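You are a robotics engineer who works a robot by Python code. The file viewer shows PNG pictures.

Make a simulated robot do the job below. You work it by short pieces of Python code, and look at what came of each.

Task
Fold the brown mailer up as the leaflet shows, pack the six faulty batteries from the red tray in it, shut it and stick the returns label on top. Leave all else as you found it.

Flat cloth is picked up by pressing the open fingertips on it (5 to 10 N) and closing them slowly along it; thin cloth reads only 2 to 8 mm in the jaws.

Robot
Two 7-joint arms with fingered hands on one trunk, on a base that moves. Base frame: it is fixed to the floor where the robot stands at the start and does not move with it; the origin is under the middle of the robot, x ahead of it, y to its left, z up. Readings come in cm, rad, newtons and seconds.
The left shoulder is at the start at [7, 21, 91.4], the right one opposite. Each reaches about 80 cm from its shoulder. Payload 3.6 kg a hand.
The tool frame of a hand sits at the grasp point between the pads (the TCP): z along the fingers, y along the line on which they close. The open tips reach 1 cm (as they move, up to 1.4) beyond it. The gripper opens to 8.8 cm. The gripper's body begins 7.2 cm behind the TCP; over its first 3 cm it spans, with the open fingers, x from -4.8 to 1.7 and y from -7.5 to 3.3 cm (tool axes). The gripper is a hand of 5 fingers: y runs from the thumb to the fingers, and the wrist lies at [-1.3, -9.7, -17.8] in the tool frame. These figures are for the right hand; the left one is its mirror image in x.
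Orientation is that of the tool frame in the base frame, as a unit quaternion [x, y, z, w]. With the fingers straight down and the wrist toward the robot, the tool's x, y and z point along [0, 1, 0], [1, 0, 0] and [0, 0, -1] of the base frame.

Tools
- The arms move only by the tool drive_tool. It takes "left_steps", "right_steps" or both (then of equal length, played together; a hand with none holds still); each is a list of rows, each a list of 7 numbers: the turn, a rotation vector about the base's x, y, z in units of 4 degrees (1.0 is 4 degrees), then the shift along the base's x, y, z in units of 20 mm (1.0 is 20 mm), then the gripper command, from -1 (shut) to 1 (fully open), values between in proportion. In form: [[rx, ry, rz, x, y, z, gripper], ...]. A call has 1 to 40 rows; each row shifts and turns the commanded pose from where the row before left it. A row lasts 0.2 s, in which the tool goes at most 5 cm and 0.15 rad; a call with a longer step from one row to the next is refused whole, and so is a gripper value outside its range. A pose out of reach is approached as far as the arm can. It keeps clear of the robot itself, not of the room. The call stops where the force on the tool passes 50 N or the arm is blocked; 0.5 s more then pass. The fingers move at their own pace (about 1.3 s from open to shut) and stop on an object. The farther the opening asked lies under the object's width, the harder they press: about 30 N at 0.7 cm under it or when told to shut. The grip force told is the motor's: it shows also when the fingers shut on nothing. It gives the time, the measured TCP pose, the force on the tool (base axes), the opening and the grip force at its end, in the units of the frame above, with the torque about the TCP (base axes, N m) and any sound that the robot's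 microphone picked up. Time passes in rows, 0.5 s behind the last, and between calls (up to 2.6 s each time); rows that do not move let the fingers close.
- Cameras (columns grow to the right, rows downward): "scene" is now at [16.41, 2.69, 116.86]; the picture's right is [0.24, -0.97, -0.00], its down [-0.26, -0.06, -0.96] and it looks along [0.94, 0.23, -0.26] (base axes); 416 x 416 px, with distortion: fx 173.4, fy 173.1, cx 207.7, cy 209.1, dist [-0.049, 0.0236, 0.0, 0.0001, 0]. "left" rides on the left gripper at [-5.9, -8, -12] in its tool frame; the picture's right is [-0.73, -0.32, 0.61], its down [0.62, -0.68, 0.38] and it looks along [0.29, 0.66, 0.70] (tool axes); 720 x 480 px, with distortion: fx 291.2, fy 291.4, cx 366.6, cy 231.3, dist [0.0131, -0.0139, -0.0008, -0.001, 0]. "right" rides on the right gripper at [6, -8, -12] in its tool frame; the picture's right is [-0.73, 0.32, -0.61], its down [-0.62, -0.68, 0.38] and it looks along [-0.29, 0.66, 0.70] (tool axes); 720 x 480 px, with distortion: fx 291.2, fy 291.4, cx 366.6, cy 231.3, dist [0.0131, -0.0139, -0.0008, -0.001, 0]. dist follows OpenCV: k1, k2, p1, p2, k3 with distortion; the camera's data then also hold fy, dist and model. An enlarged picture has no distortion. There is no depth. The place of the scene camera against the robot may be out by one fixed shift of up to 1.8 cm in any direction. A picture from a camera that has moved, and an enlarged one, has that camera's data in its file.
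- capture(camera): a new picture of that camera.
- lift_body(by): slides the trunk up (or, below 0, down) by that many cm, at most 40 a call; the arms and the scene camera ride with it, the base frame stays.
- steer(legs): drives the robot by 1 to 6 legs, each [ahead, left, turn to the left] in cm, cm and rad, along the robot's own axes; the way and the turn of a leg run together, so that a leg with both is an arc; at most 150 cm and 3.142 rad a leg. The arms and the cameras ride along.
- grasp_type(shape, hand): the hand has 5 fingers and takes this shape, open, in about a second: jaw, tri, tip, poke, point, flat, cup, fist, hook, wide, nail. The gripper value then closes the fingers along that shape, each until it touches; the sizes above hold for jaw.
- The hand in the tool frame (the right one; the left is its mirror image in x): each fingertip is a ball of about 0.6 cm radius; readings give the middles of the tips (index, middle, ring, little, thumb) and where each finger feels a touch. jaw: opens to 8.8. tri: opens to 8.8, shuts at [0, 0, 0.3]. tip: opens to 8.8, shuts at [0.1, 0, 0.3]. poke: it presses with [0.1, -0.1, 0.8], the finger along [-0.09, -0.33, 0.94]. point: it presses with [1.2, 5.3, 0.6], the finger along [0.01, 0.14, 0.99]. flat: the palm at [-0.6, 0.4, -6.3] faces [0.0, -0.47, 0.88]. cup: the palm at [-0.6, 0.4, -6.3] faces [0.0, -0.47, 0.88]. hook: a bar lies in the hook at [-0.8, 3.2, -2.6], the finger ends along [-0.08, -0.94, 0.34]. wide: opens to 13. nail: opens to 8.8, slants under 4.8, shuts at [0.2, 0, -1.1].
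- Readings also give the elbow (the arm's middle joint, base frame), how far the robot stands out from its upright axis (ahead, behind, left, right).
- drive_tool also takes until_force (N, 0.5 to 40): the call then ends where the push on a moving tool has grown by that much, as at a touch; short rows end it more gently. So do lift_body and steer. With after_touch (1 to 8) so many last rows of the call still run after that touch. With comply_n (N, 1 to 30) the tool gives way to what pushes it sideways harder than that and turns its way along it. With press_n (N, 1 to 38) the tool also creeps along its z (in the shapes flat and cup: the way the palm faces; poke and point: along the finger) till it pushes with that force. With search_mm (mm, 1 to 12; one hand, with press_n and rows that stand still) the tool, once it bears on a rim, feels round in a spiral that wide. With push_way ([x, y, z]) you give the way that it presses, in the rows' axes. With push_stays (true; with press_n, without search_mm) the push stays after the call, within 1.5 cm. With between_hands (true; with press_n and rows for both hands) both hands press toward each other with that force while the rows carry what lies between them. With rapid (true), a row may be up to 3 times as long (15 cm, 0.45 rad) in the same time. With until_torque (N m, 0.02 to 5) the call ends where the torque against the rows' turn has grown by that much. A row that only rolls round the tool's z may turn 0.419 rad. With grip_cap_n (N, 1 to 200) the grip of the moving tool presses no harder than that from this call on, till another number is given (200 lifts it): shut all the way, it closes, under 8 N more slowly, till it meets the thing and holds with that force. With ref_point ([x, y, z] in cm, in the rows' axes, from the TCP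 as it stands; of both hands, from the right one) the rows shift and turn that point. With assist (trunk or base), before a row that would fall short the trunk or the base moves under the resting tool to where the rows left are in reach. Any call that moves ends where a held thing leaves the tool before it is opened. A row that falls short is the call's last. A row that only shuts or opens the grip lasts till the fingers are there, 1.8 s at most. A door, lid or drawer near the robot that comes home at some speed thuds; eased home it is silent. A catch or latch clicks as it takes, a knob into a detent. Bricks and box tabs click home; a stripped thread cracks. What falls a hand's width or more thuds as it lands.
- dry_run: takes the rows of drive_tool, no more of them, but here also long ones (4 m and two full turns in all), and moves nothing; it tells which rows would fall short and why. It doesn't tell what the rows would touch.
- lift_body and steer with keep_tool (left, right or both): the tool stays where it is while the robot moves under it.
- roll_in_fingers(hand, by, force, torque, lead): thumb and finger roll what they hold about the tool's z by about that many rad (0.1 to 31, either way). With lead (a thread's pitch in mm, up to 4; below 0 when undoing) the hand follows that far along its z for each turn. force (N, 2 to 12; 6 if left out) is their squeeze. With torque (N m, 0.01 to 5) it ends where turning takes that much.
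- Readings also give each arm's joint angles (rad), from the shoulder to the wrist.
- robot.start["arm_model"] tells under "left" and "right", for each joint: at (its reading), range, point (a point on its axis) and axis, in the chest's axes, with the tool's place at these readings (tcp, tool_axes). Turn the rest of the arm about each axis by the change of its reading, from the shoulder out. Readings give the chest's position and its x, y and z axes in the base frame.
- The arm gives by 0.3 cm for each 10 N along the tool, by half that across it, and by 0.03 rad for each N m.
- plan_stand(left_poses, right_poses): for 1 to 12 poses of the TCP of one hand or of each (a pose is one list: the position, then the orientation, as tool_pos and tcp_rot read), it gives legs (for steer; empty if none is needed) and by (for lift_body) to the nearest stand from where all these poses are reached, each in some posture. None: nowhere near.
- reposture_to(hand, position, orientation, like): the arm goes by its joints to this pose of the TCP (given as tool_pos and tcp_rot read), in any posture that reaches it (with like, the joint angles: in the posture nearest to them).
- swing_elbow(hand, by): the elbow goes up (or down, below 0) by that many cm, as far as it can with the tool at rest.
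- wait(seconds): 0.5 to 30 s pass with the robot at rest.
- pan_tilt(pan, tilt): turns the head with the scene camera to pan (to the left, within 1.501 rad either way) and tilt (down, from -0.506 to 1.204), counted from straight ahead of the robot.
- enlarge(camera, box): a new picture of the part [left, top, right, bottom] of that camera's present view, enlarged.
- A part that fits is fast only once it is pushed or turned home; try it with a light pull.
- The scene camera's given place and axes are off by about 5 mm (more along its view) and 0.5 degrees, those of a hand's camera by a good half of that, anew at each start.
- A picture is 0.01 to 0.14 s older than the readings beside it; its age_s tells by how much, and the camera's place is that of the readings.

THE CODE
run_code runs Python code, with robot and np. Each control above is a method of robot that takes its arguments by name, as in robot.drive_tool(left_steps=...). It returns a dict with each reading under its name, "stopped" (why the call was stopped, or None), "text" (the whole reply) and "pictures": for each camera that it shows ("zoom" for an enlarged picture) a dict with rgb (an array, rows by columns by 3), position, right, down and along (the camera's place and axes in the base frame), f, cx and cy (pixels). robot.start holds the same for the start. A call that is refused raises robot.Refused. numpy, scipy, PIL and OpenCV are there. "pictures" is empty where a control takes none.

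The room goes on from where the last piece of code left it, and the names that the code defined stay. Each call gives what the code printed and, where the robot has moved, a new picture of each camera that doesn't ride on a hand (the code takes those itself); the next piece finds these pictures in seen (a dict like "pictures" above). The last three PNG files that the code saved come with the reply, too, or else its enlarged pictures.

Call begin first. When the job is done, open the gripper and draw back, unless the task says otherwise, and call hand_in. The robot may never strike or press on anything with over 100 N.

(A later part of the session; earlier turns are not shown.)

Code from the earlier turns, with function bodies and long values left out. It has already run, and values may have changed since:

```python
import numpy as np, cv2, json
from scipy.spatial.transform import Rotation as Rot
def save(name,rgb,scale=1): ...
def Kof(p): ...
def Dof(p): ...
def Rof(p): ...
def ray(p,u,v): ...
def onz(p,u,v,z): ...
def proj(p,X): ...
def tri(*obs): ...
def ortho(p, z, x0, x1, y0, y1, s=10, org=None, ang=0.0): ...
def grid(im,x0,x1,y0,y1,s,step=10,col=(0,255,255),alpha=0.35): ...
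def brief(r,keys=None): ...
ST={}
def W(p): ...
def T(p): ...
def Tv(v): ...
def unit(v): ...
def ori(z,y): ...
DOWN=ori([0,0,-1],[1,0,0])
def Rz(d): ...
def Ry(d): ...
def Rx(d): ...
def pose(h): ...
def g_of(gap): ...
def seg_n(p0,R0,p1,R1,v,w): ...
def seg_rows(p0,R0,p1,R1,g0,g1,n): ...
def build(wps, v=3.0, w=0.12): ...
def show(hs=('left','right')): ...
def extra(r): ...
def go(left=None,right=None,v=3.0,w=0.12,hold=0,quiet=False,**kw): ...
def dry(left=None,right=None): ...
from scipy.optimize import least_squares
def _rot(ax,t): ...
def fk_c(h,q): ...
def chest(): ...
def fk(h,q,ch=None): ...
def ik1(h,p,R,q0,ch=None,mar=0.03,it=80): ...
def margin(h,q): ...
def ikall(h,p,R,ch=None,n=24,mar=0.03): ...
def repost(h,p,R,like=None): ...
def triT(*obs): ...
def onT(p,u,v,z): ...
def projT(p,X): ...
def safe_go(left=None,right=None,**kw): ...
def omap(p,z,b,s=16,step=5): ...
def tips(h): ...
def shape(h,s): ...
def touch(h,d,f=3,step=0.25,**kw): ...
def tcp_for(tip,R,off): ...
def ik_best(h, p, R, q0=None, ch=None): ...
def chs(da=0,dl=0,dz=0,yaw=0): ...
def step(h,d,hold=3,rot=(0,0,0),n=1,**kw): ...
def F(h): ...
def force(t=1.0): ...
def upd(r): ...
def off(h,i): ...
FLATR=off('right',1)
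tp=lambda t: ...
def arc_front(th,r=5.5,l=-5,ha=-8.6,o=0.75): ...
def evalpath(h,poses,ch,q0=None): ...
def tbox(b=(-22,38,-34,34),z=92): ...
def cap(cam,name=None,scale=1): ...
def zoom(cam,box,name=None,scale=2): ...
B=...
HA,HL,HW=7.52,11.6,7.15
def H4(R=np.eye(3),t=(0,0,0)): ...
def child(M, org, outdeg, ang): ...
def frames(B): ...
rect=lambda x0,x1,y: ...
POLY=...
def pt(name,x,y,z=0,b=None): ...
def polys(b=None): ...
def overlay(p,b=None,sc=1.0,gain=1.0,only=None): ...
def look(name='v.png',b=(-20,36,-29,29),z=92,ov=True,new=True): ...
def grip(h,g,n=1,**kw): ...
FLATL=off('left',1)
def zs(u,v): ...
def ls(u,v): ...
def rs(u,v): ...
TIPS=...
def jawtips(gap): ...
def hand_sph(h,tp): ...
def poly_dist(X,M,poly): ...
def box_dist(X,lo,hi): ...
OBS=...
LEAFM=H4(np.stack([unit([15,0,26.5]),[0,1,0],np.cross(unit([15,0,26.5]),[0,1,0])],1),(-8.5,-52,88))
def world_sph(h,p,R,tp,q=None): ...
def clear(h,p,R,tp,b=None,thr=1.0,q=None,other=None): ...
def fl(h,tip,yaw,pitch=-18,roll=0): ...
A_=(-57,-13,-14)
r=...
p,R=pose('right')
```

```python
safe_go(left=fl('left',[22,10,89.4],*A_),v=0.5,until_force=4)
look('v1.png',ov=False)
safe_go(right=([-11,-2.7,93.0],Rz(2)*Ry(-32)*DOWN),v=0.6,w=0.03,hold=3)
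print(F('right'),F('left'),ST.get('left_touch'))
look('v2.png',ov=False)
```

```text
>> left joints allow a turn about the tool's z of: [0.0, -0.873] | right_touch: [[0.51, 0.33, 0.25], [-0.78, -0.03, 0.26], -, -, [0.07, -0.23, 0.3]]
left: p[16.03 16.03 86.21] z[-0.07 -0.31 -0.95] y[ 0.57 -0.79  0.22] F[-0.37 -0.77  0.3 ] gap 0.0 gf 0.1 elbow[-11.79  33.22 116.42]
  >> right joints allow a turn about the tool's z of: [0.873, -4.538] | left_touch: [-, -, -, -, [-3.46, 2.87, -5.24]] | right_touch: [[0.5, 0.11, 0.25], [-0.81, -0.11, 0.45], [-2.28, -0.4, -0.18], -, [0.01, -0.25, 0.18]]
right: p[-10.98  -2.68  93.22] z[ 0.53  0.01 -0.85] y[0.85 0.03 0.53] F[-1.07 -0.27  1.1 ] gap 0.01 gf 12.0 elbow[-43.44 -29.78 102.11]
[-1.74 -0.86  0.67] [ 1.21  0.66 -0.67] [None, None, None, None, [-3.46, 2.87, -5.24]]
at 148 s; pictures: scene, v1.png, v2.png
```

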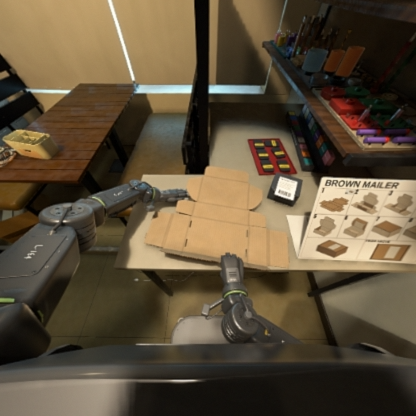

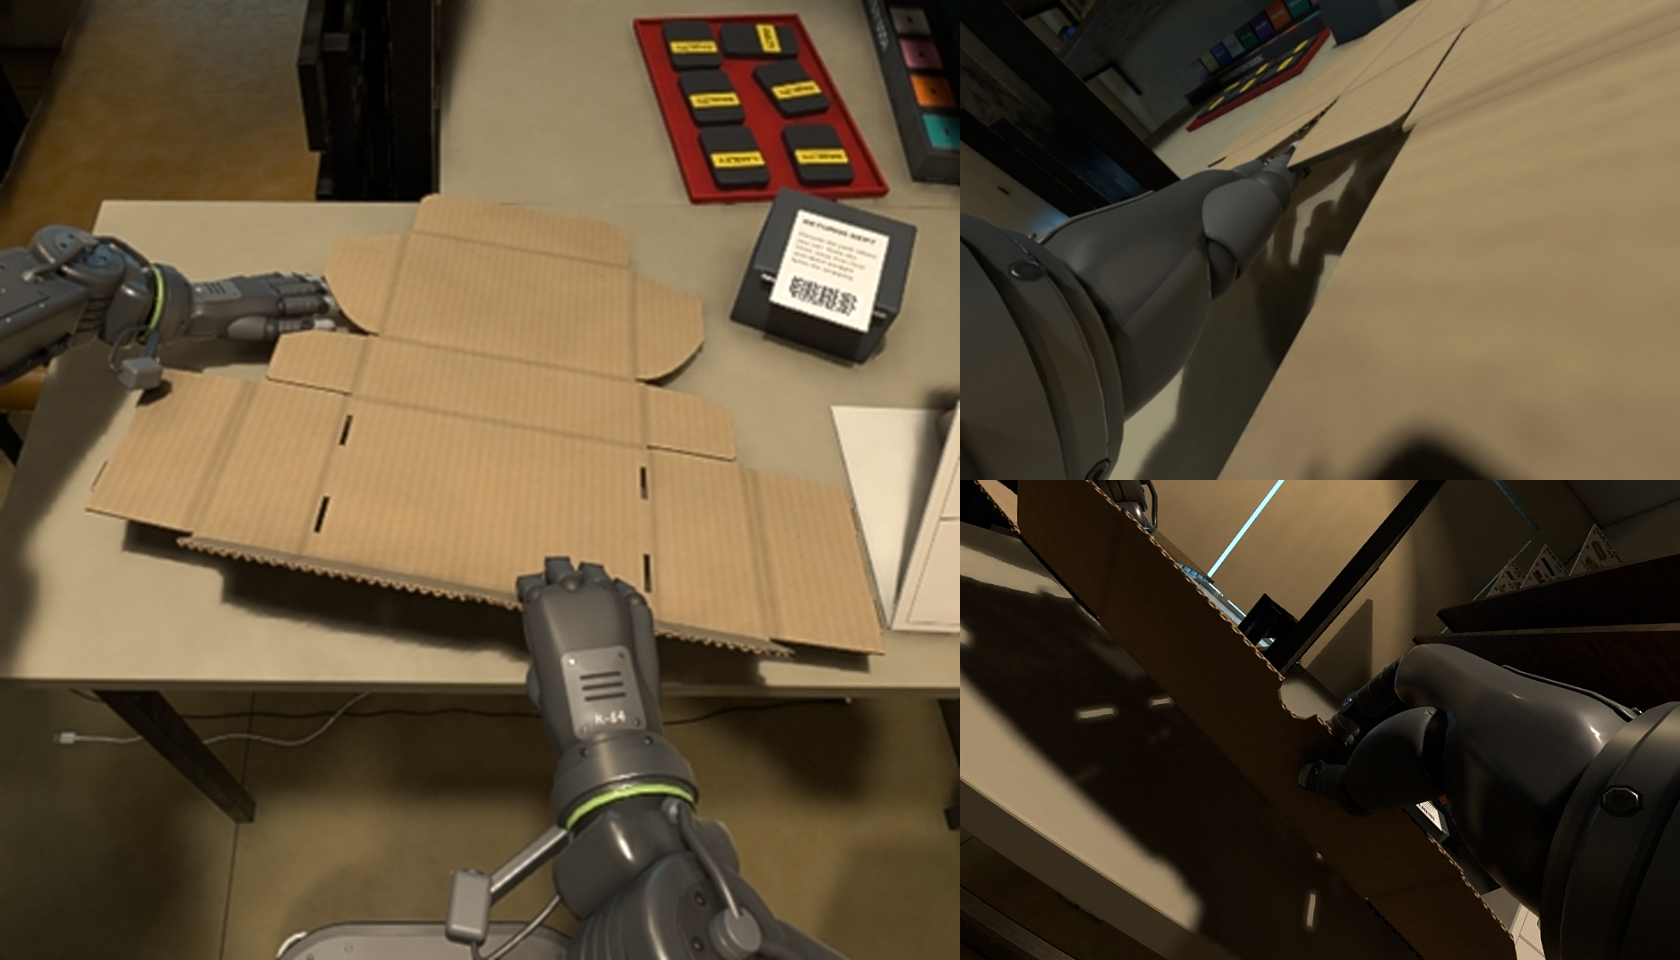

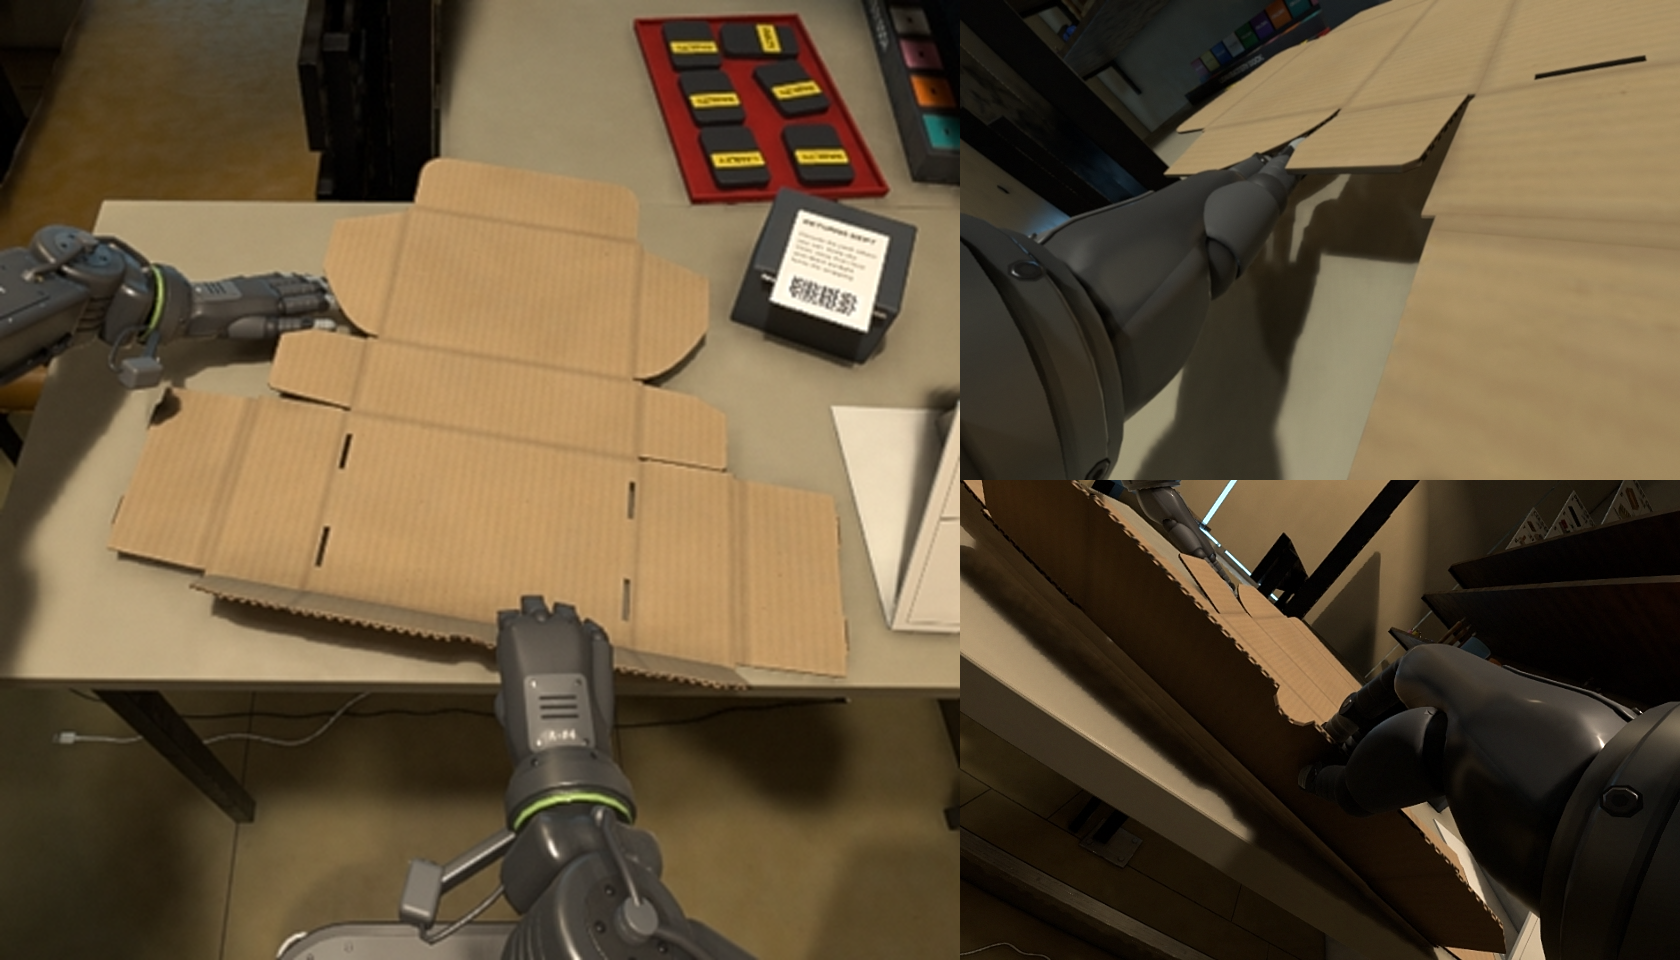

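```python
Bt=dict(B,a=-0.8,l=0.3,yaw=-7,back=120,lid=14,fL=12,front=56)
for x in(-3.5,-2.5):
  for pitch in(-10,-20,-30):
    p=pt('base',x,3,0.95,Bt);R=Rz(-7)*Ry(pitch)*DOWN;q,m=ik_best('right',p,R)
    print(x,pitch,round(m,2),clear('right',p,R,TIPS['shut'],Bt,thr=2,q=q))
for pitch in(10,0):
    R=Rz(-7)*Ry(pitch)*DOWN;p=tcp_for(pt('base',-1.5,3,0.7,Bt),R,FLATR);q,m=ik_best('right',p,R)
    print('flat',pitch,round(m,2),clear('right',p,R,TIPS['flat'],Bt,thr=2,q=q))
```

```text
-3.5 -10 0.22 base/f0:0.1 base/f1:0.1 base/f2:0.4 base/f3:1.4 base/thumb:-0.1 table/f0:0.2 table/f1:0.2 table/f2:0.5 table/f3:1.6 table/thumb:0.0
-3.5 -20 0.31 base/f0:0.2 base/f1:0.2 base/f2:0.5 base/f3:1.5 base/thumb:-0.3 front/thumb:1.3 front/wrist:1.9 table/f0:0.4 table/f1:0.4 table/f2:0.6 table/f3:1.6 table/thumb:-0.1
-3.5 -30 0.38 base/f0:0.3 base/f1:0.3 base/f2:0.6 base/f3:1.5 base/thumb:-0.3 front/palm:1.4 front/thumb:-0.2 front/wrist:1.1 table/f0:0.5 table/f1:0.5 table/f2:0.7 table/f3:1.7 table/thumb:-0.2
-2.5 -10 0.22 base/f0:0.1 base/f1:0.1 base/f2:0.4 base/f3:1.4 base/thumb:-0.1 lid/f0:1.7 lid/f1:1.6 lid/f2:1.7 lid/f3:1.8 lid/palm:1.4 tuck/arm:1.8 table/f0:0.2 table/f1:0.2 table/f2:0.5 table/f3:1.6 table/thumb:0.0
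-2.5 -20 0.32 base/f0:0.2 base/f1:0.2 base/f2:0.5 base/f3:1.5 base/thumb:-0.3 front/wrist:1.7 table/f0:0.4 table/f1:0.4 table/f2:0.6 table/f3:1.6 table/thumb:-0.1
-2.5 -30 0.38 base/f0:0.3 base/f1:0.3 base/f2:0.6 base/f3:1.5 base/thumb:-0.3 front/palm:1.4 front/thumb:0.6 front/wrist:0.5 table/f0:0.5 table/f1:0.5 table/f2:0.7 table/f3:1.7 table/thumb:-0.2
flat 10 0.0 base/f0:0.3 base/f1:0.0 base/f2:0.5 base/f3:2.0 front/thumb:1.1 tuck/arm:1.9 table/f0:0.4 table/f1:0.2 table/f2:0.7
flat 0 0.13 base/f0:0.1 base/f1:0.0 base/f2:0.4 base/f3:1.5 front/f0:1.8 front/f1:1.8 front/f2:1.8 front/f3:1.7 front/palm:0.8 front/thumb:-0.7 table/f0:0.2 table/f1:0.2 table/f2:0.6 table/f3:1.7
at 148 s; pictures: none, as the robot has not moved
```

```python
grip('right',g_of(3.5),n=2,grip_cap_n=200)
p,R=pose('right');M=R.as_matrix()
safe_go(right=[(p-M[:,2]*4.5,R),([-9,0,99.5],Rz(-3)*Ry(-20)*DOWN)],v=1.5)
grip('right',-1,n=2,grip_cap_n=20)
B.update(a=-0.8,l=0.3,yaw=-7)
look()
```

```text
>> right joints allow a turn about the tool's z of: [0.873, -4.538]
right: p[-10.95  -2.65  93.17] z[ 0.53  0.02 -0.85] y[0.85 0.03 0.53] F[ 0.   0.  -0.7] gap 3.45 gf 0.0 elbow[-43.44 -29.78 102.11]
  >> right joints allow a turn about the tool's z of: [0.175, -4.887]
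right: p[-8.91 -0.05 99.63] z[ 0.34 -0.02 -0.94] y[ 0.94 -0.05  0.34] F[-0.44 -0.26 -0.1 ] gap 3.45 gf 0.0 elbow[-44.13 -17.8  100.23]
  >> right joints allow a turn about the tool's z of: [0.175, -4.887]
right: p[-8.9  -0.1  99.59] z[ 0.34 -0.01 -0.94] y[ 0.94 -0.05  0.34] F[ 0.45 -0.37  0.8 ] gap 0.04 gf 20.0 elbow[-44.23 -17.45 100.26]
at 157 s; pictures: scene, v.png
```

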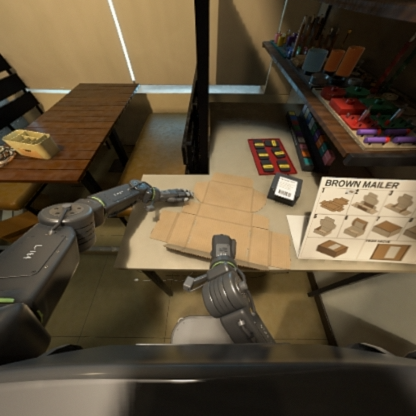

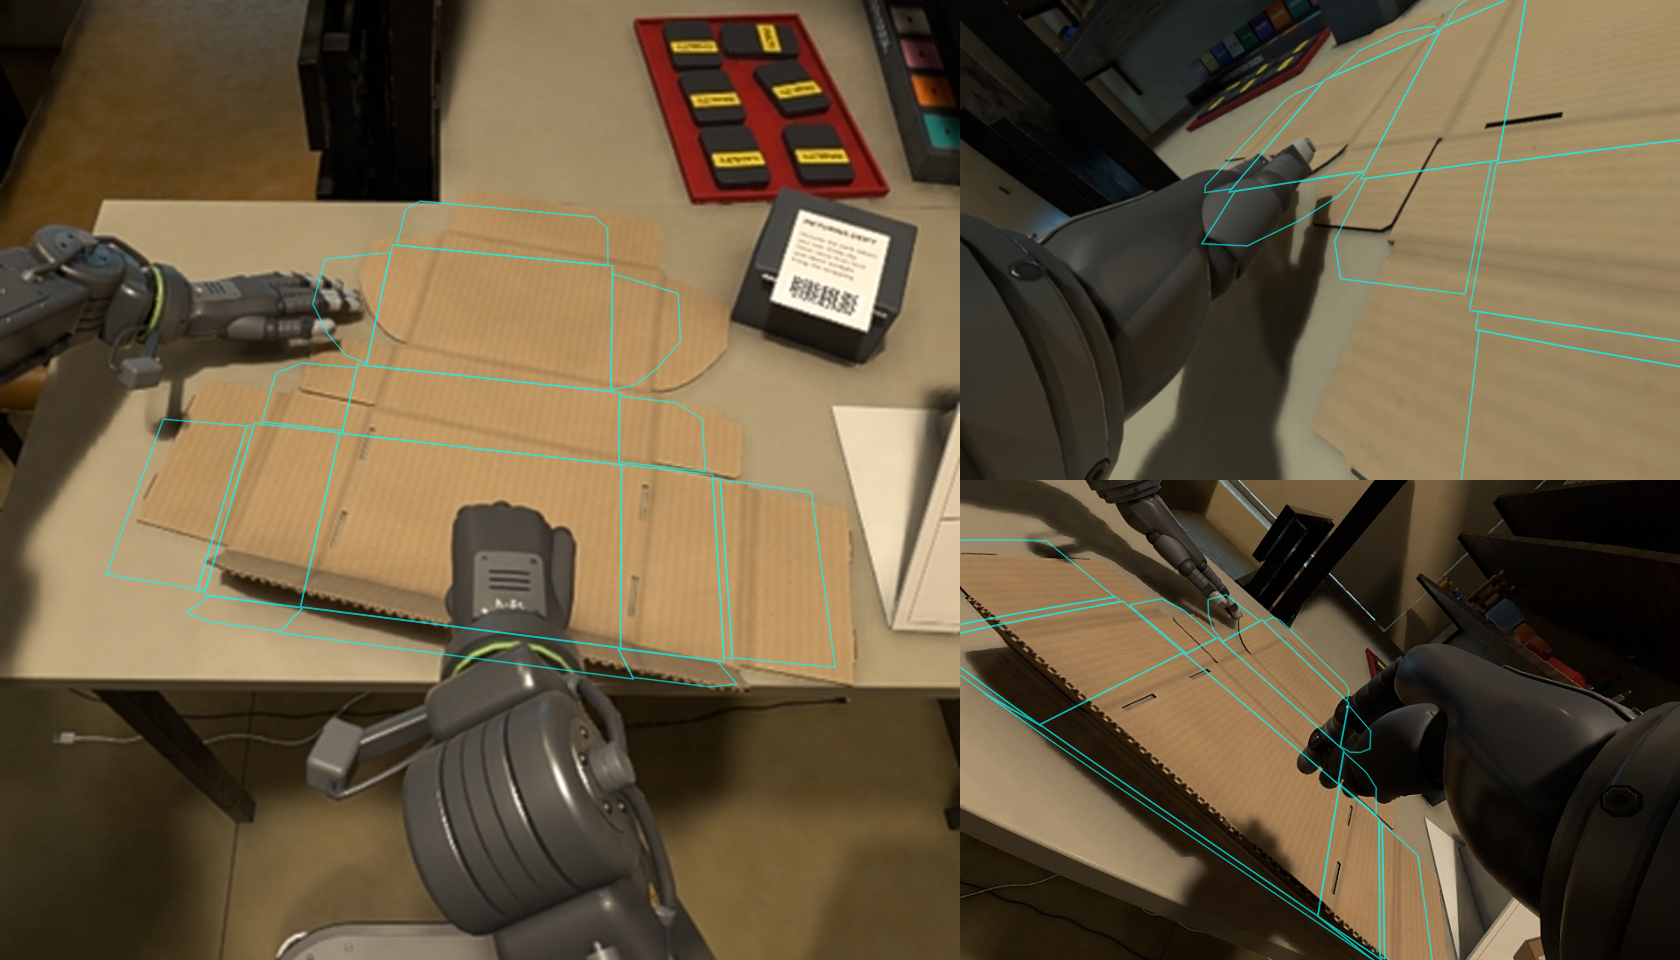

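```python
def fit(keys,obs,quiet=False):
    def res(x):
        b=dict(B,**dict(zip(keys,x)));Fm=frames(b)
        return np.concatenate([projT(p,(Fm[n]@np.array([px,py,0,1.]))[:3])[0]-[u,v] for (n,px,py),(p,u,v) in obs])
    s=least_squares(res,[B[k] for k in keys]);B.update({k:float(v) for k,v in zip(keys,s.x)})
    if not quiet: print({k:round(B[k],2) for k in keys},'res',np.round(res(s.x),1))
fit(['a','l','yaw'],[(('base',HA,HL),zs(375,405)),(('base',HA,-HL),zs(656,456)),(('r2L',7.1,6.95),zs(138,520)),(('r2R',7.1,-6.95),zs(853,683)),(('lid',14.7,10.65),zs(447,233))])
look(new=False)
safe_go(left=[fl('left',[20,15,90.5],*A_),fl('left',[16,22,99],*A_)],v=1.5)
```

```text
{'a': 0.79, 'l': -1.76, 'yaw': -12.91} res [ 1.   0.6 -1.3  2.4  1.7  0.2 -0.8 -0.8 -0.6 -1.8]
  >> left joints allow a turn about the tool's z of: [0.698, -0.698]
left: p[ 9.69 27.94 95.74] z[-0.08 -0.32 -0.94] y[ 0.57 -0.79  0.22] F[-0.73 -0.05 -0.4 ] gap 8.03 gf 0.0 elbow[-18.88  46.73 124.48]
   left off by [-0.3  -0.07 -0.07] 0.5 deg
at 160 s; pictures: scene, v.png
```

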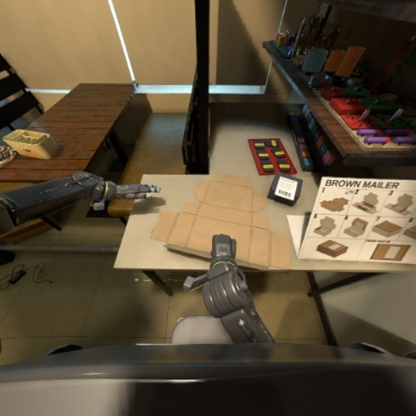

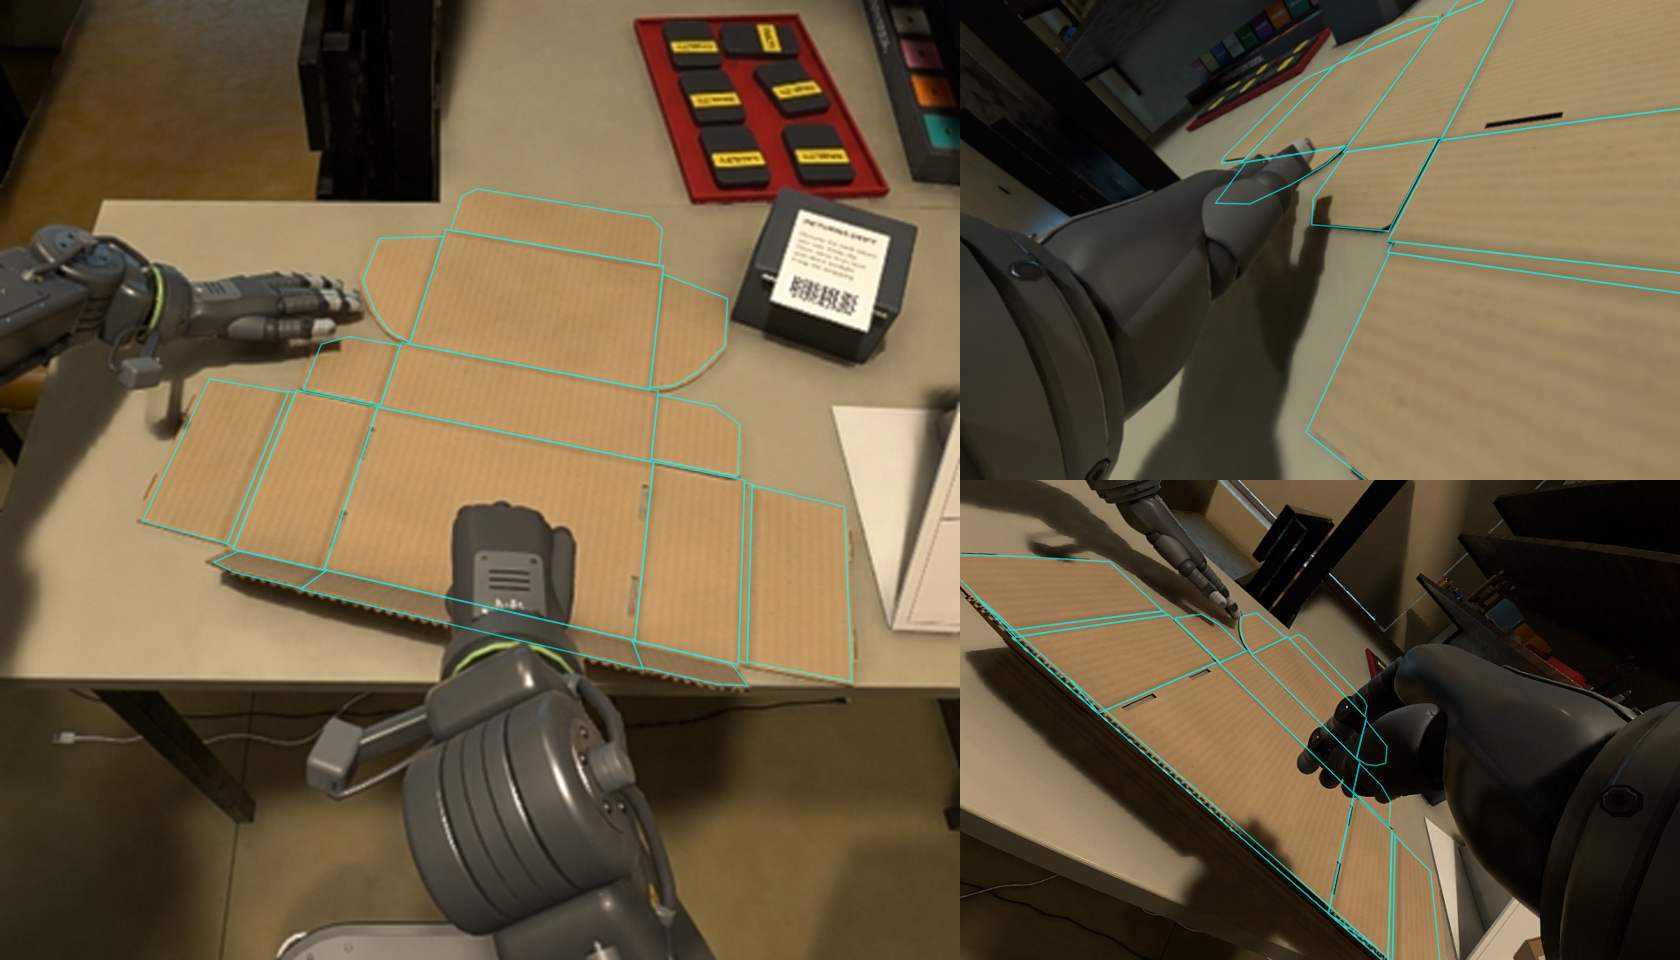

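```python
B1=dict(B,a=-8.5,l=5,yaw=0)
Rp_=[(pt('base',-1,1,1.0),Rz(B['yaw'])*DOWN),(pt('base',-1,1,1.0,B1),DOWN),(pt('base',-1,1,2.0,B1),Ry(-12)*DOWN)]
Lp_=[fl('left',pt('lid',6,24,1,B1),-65,-20),fl('left',pt('lid',6,12,1,B1),-65,-20),fl('left',pt('lid',6,12,-1,dict(B1,back=60)),-80,-20),fl('left',pt('lid',6,12,-1,dict(B1,back=90)),-95,-20)]
for da,dl,dz in[(0,0,0),(0,4,4),(-4,4,0),(-4,4,4),(-8,4,0),(-8,4,4)]:
    ch=chs(da,dl,dz);print(da,dl,dz,evalpath('right',Rp_,ch)[0],evalpath('left',Lp_,ch)[0])
print(chest()[0],ST['right_joint angles'])
```

```text
0 0 0 [0.08, 0.12, 0.25] [0.41, 0.81, 0.64, 0.45]
0 4 4 [0.19, 0.23, 0.37] [0.45, 0.84, 0.72, 0.55]
-4 4 0 [0.13, 0.13, 0.28] [0.38, 0.79, 0.64, 0.47]
-4 4 4 [0.2, 0.22, 0.38] [-0.07, 0.67, 0.63, 0.46]
-8 4 0 [0.12, 0.12, 0.28] [-0.09, 0.55, 0.54, 0.36]
-8 4 4 [0.22, 0.22, 0.34] [-0.16, -0.06, 0.5, 0.34]
[-44.16   2.1  130.15] [-0.297, 0.023, -0.812, 2.356, -0.848, -1.319, 0.628]
at 160 s; pictures: none, as the robot has not moved
```

```python
r=upd(robot.lift_body(by=5));r=upd(robot.steer(legs=[[-2,4,0]]));extra(r);show();print(chest()[0])
grip('right',1.0,n=2,grip_cap_n=200)
Rh=Rz(B['yaw']+20)*DOWN
ph=tcp_for(pt('base',-6.0,-0.5,0.75),Rh,[0,-5,0.1])
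print(ph,clear('right',ph,Rh,TIPS['jaw'],thr=1.5))
safe_go(right=[(ph+[0,0,9],Rh),(ph+[0,0,1],Rh)],v=2)
print(tips('right'))
touch('right',[0,0,-1.5],f=3,step=0.1)
print(tips('right'),ST.get('right_touch'))
```

```text
left: p[  7.82  31.75 100.78] z[-0.08 -0.32 -0.94] y[ 0.57 -0.79  0.22] F[ 0.74 -0.59 -0.1 ] gap 8.03 gf 0.0 elbow[-20.53  50.76 129.61]
right: p[-10.83   3.77 104.62] z[ 0.34 -0.02 -0.94] y[ 0.94 -0.05  0.34] F[ 0.07 -0.5  -0.2 ] gap 0.04 gf 19.4 elbow[-46.56 -13.52 104.96]
[-46.12   5.64 135.08]
  >> right joints allow a turn about the tool's z of: [0.175, -5.061]
right: p[-10.88   3.88 104.58] z[ 0.34 -0.02 -0.94] y[ 0.94 -0.05  0.34] F[-0.12 -0.26 -0.3 ] gap 8.51 gf 0.1 elbow[-46.56 -13.52 104.96]
[-0.21 -0.29 89.08] base/f0:-0.0 base/f1:-0.1 base/f2:0.2 base/thumb:0.1 front/thumb:1.0 table/f0:0.1 table/f1:0.0 table/f2:0.3 table/thumb:0.2
  >> right joints allow a turn about the tool's z of: [0.524, -3.142]
right: p[-0.03 -0.35 90.18] z[ 0.  0. -1.] y[0.99 0.12 0.  ] F[-0.16 -0.16 -0.2 ] gap 8.51 gf 0.0 elbow[-35.47 -16.53 104.42]
[[ 4.63  0.72 89.87]
 [ 4.98 -0.62 89.89]
 [ 5.21 -2.01 90.19]
 [ 5.22 -3.33 91.75]
 [-4.96 -0.91 90.03]]
  >> right joints allow a turn about the tool's z of: [0.698, -3.142] | stopped in row 12 (right hand): the force on the tool changed by as much as was asked; the commanded pose now lies on the row's line, as far along as the tool got | right_touch: [-, [-0.84, 5.27, 0.94], -, -, -]
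right: p[-0.21 -0.31 89.31] z[ 0. -0. -1.] y[0.99 0.12 0.  ] F[-0.33  0.94  1.9 ] gap 8.5 gf 0.0 elbow[-33.07 -20.38 105.53]
[[ 4.45  0.76 89.01]
 [ 4.79 -0.58 89.03]
 [ 5.03 -1.97 89.34]
 [ 5.03 -3.29 90.9 ]
 [-5.15 -0.87 89.15]] [None, [-0.84, 5.27, 0.94], None, None, None]
at 172 s; pictures: scene
```

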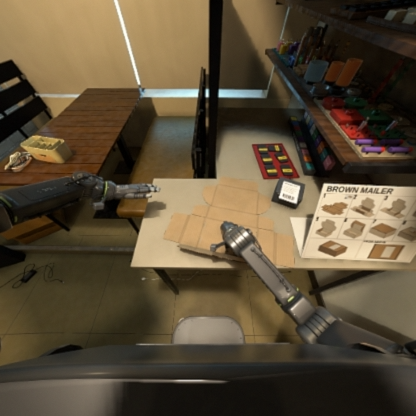

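```python
p,R=pose('right')
go(right=(p+[0,0,-0.25],Ry(-1.5)*R),hold=4);print(F('right'),ST.get('right_touch'))
def carry(h,b0,b1):
    M=frames(b1)['base']@np.linalg.inv(frames(b0)['base']);p,R=pose(h)
    return M[:3,:3]@p+M[:3,3],Rot.from_matrix(M[:3,:3])*R
Bm=dict(B,a=-1.5,l=1,yaw=-9);Bn=dict(B,a=-3.5,l=5,yaw=0)
go(right=[carry('right',B,Bm),carry('right',B,Bn)],v=0.4,w=0.02,press_n=6,push_way=[0,0,-1])
B.update(Bn);look()
```

```text
>> right joints allow a turn about the tool's z of: [0.698, -3.665] | right_touch: [-, [-0.74, 5.32, 0.97], -, -, [0.0, -5.17, 0.76]]
right: p[-0.22 -0.24 89.1 ] z[ 0.03 -0.   -1.  ] y[0.99 0.12 0.03] F[-0.4  -0.67  5.7 ] gap 8.71 gf 0.1 elbow[-33.53 -20.65 105.23]
[-0.27 -0.1   4.26] [None, [-0.74, 5.32, 0.97], None, None, [0.0, -5.17, 0.76]]
  >> right joints allow a turn about the tool's z of: [0.698, -3.84] | right_touch: [-, -, -, -, [0.19, -5.03, 0.7]]
right: p[-4.9   6.21 89.11] z[ 0.03  0.   -1.  ] y[0.94 0.34 0.02] F[ 2.96 -0.86  5.9 ] gap 7.69 gf 0.1 elbow[-34.66 -19.3  104.93]
at 181 s; pictures: scene, v.png
```

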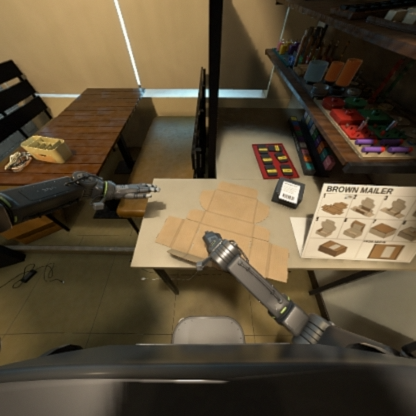

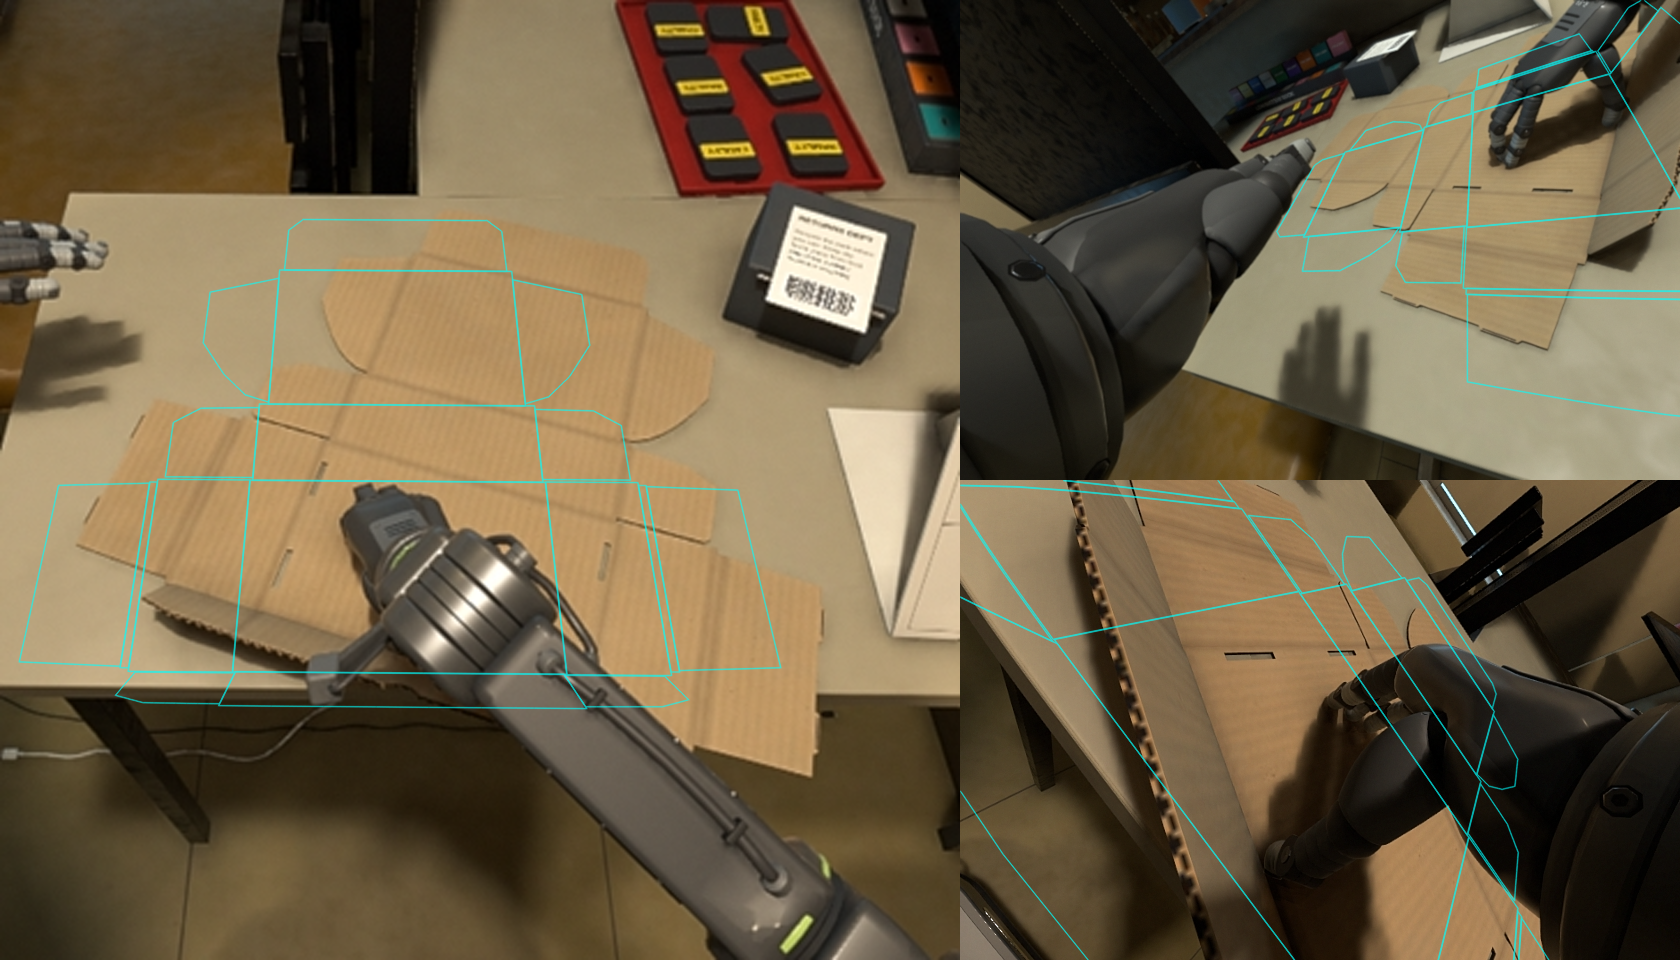

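```python
fit(['a','l','yaw'],[(('base',HA,HL),zs(328,438)),(('base',HA,-HL),zs(617,517)),(('r2L',7.1,6.95),zs(79,545)),(('r2R',7.1,-6.95),zs(811,776)),(('r2L',7.1,-6.95),zs(154,400)),(('r2L',7.1,6.95),ls(1548,348))])
piv=tips('right')[4];print(piv)
c0=pt('r2L',3,-2,0.7);print(c0)
A2=(-30,-5,0)
safe_go(left=[fl('left',c0+[0,0,7],*A2),fl('left',c0+[0,0,1],*A2)],v=2)
touch('left',[0,0,-1.6],f=2,step=0.1);print(tips('left'),ST.get('left_touch'),ST.get('right_touch'))
```

```text
{'a': -2.79, 'l': 1.29, 'yaw': -17.41} res [ 2.4  0.2  1.3  0.5  1.7 -0.8  0.5 -1.4  3.4 -1.4  0.7  3.4]
[-9.24  4.65 88.9 ]
[ 5.83 22.11 88.93]
  >> left joints allow a turn about the tool's z of: [5.236, -1.92] | right_touch: [-, -, -, -, [0.23, -5.09, 0.72]]
left: p[-2.04 25.52 87.44] z[ 0.08 -0.05 -1.  ] y[ 0.86 -0.5   0.09] F[0.4  0.36 0.3 ] gap 8.03 gf 0.0 elbow[-19.8   48.93 126.82]
  >> left joints allow a turn about the tool's z of: [5.236, -1.92] | stopped in row 16 (left hand): the force on the tool changed by as much as was asked; the commanded pose now lies on the row's line, as far along as the tool got | left_touch: [-, [0.89, 9.02, -1.27], -, -, -] | right_touch: [-, -, -, -, [0.28, -4.98, 0.69]]
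left: p[-2.16 25.44 86.1 ] z[ 0.08 -0.05 -1.  ] y[ 0.86 -0.5   0.1 ] F[-0.32 -0.01  1.6 ] gap 8.03 gf 0.0 elbow[-20.73  49.33 124.95]
[[ 4.21 20.67 88.99]
 [ 5.94 21.81 88.62]
 [ 6.15 23.78 88.96]
 [ 5.34 26.39 89.69]
 [-0.14 20.35 90.49]] [None, [0.89, 9.02, -1.27], None, None, None] [None, None, None, None, [0.28, -4.98, 0.69]]
at 191 s; pictures: scene
```

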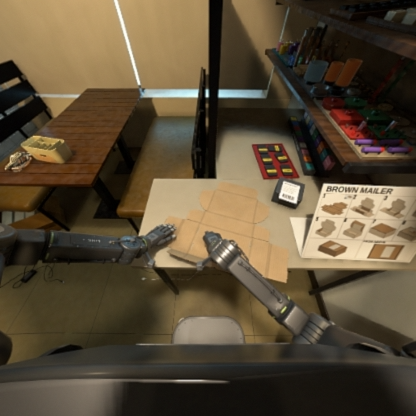

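```python
def mapb(X,b0,b1):
    M=frames(b1)['base']@np.linalg.inv(frames(b0)['base']);return M[:3,:3]@X+M[:3,3]
cR=tips('right')[4];cL=tips('left')[1];pR,RR=pose('right');pL,RL=pose('left')
wl=[];wr=[]
for t in(0.33,0.66,1.0):
    bt=dict(B,a=B['a']+t*(-5.0-B['a']),l=B['l']+t*(4.5-B['l']),yaw=B['yaw']*(1-t)+t*1.0)
    wr.append((pR+mapb(cR,B,bt)-cR+[0,0,-0.1],RR));wl.append((pL+mapb(cL,B,bt)-cL+[0,0,-0.35],RL))
safe_go(left=wl,right=wr,v=0.4,hold=3)
print(F('left'),F('right'),ST.get('left_touch'),ST.get('right_touch'))
B.update(bt);look(b=(-22,34,-25,35))
```

```text
>> left joints allow a turn about the tool's z of: [4.887, -1.047] | right joints allow a turn about the tool's z of: [0.698, -4.014] | left_touch: [-, [0.84, 8.88, -1.32], -, -, -] | right_touch: [-, [-0.75, 5.21, 0.93], -, -, [0.28, -5.0, 0.7]]
left: p[-11.11  30.31  86.  ] z[ 0.1  -0.05 -0.99] y[ 0.86 -0.5   0.11] F[ 3.45 -1.96  6.3 ] gap 8.03 gf 0.0 elbow[-28.2   53.95 125.25]
right: p[-7.94  7.29 89.11] z[ 0.03  0.   -1.  ] y[0.94 0.34 0.03] F[-0.63 -0.33  4.2 ] gap 7.71 gf 0.0 elbow[-36.89 -18.77 104.79]
   left off by [ 0.18 -0.05  0.25] 0.7 deg
[ 3.04 -1.79  6.32] [-0.02 -0.42  4.18] [None, [0.84, 8.88, -1.32], None, None, None] [None, [-0.75, 5.21, 0.93], None, None, [0.28, -5.0, 0.7]]
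at 202 s; pictures: scene, v.png
```

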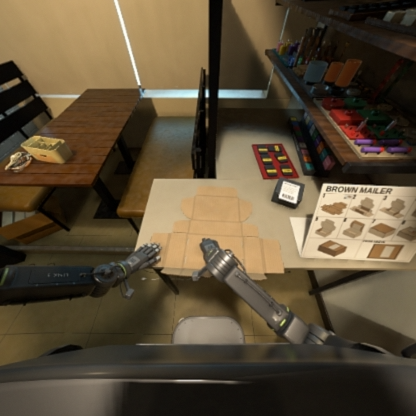

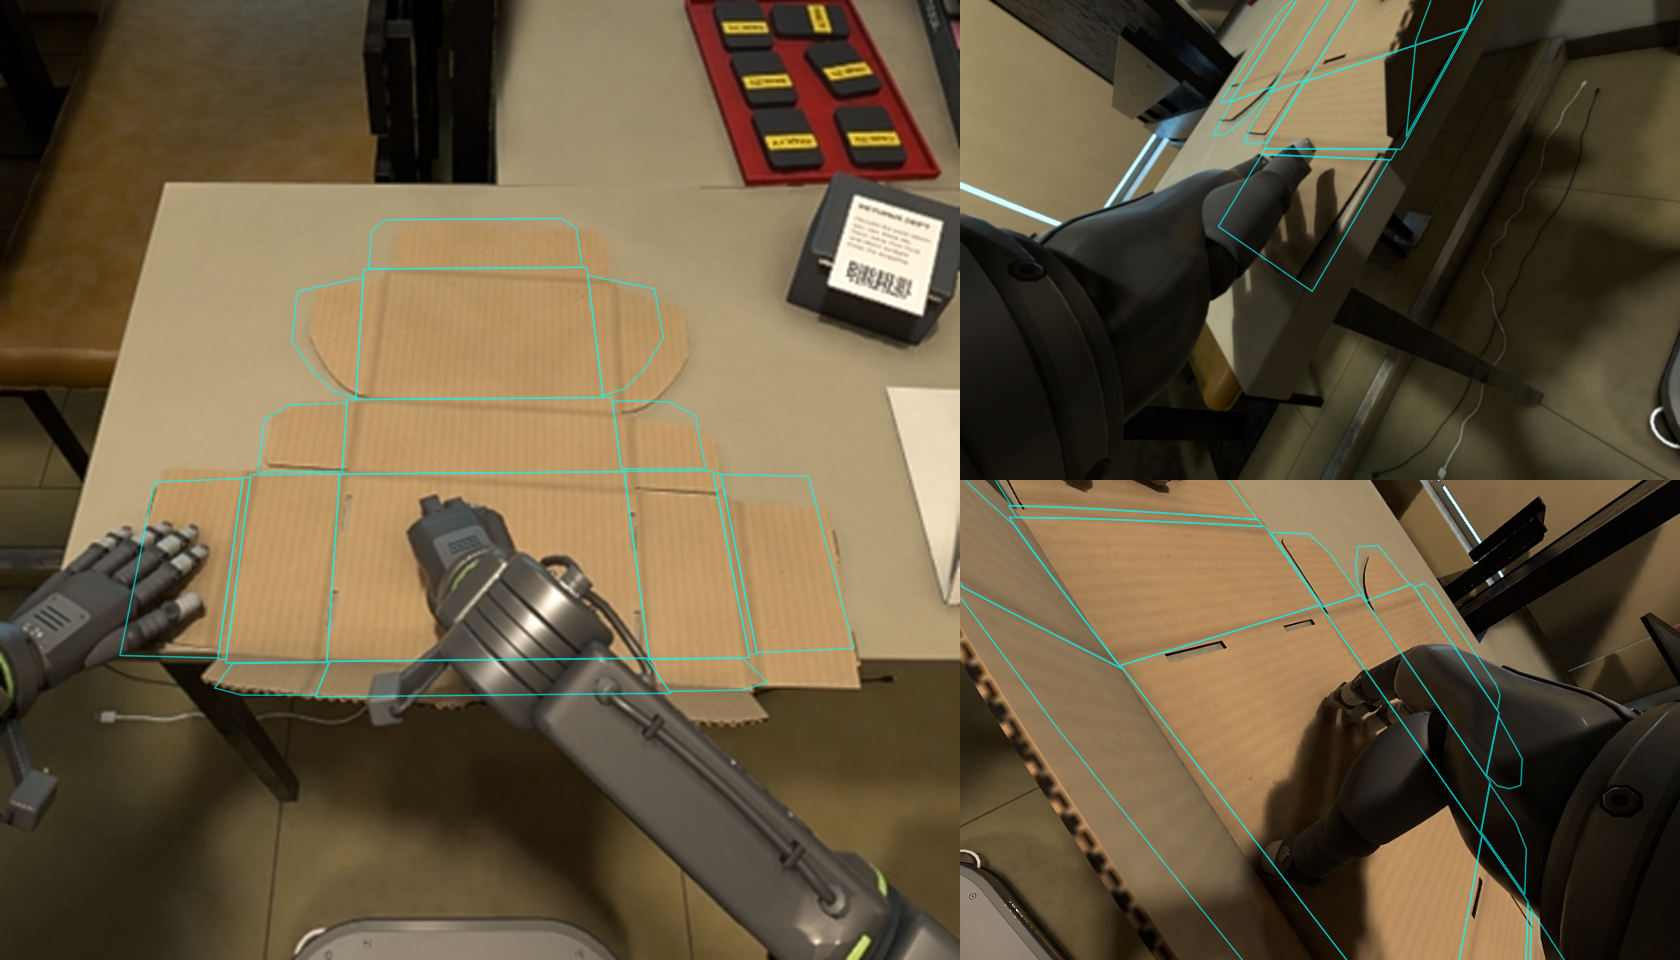

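```python
fit(['a','l','yaw'],[(('base',HA,HL),zs(343,472)),(('base',HA,-HL),zs(636,490)),(('r2R',7.1,-6.95),zs(860,688)),(('r2L',7.1,-6.95),zs(162,469)),(('lid',14.7,10.65),zs(388,267)),(('lid',14.7,-10.65),zs(613,279))])
print('edge',onT(*zs(940,660),88.15),onT(*zs(130,657),88.15))
cR=tips('right')[4];cL=tips('left')[1];pR,RR=pose('right');pL,RL=pose('left')
print(cR,cL)
bt=dict(B,a=-8.3,l=4.5,yaw=0.5)
safe_go(left=(pL+mapb(cL,B,bt)-cL+[0,0,-0.15],RL),right=(pR+mapb(cR,B,bt)-cR+[0,0,-0.1],RR),v=0.3,hold=3)
print(F('left'),F('right'),ST.get('left_touch'),ST.get('right_touch'))
B.update(bt);look(b=(-22,34,-25,35))
```

```text
{'a': -5.81, 'l': 4.4, 'yaw': -3.29} res [ 2.   0.5 -1.  -0.  -1.5 -0.3  1.3 -0.1 -0.2  0.9 -0.5  0.6]
edge [-12.29 -28.23  88.15] [-12.53  30.16  88.15]
[-12.38   5.83  88.89] [-3.05 26.67 88.62]
  >> left joints allow a turn about the tool's z of: [4.363, -1.047] | right joints allow a turn about the tool's z of: [0.698, -4.363] | left_touch: [-, [0.83, 8.95, -1.32], -, -, -] | right_touch: [-, [-0.76, 5.24, 1.01], -, -, [0.19, -4.88, 0.66]]
left: p[-15.06  30.65  86.03] z[ 0.1  -0.05 -0.99] y[ 0.86 -0.49  0.11] F[ 2.66 -0.01  7.8 ] gap 8.03 gf 0.0 elbow[-30.64  54.87 125.45]
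right: p[-10.4    6.85  89.18] z[ 0.02  0.   -1.  ] y[0.94 0.34 0.02] F[ 1.18 -0.33  6.4 ] gap 7.67 gf 0.0 elbow[-38.54 -19.54 104.57]
[ 2.7  -0.21  7.77] [2.94 0.49 6.99] [None, [0.83, 8.95, -1.32], None, None, None] [None, [-0.76, 5.24, 1.01], None, None, [0.19, -4.88, 0.66]]
at 211 s; pictures: scene, v.png
```

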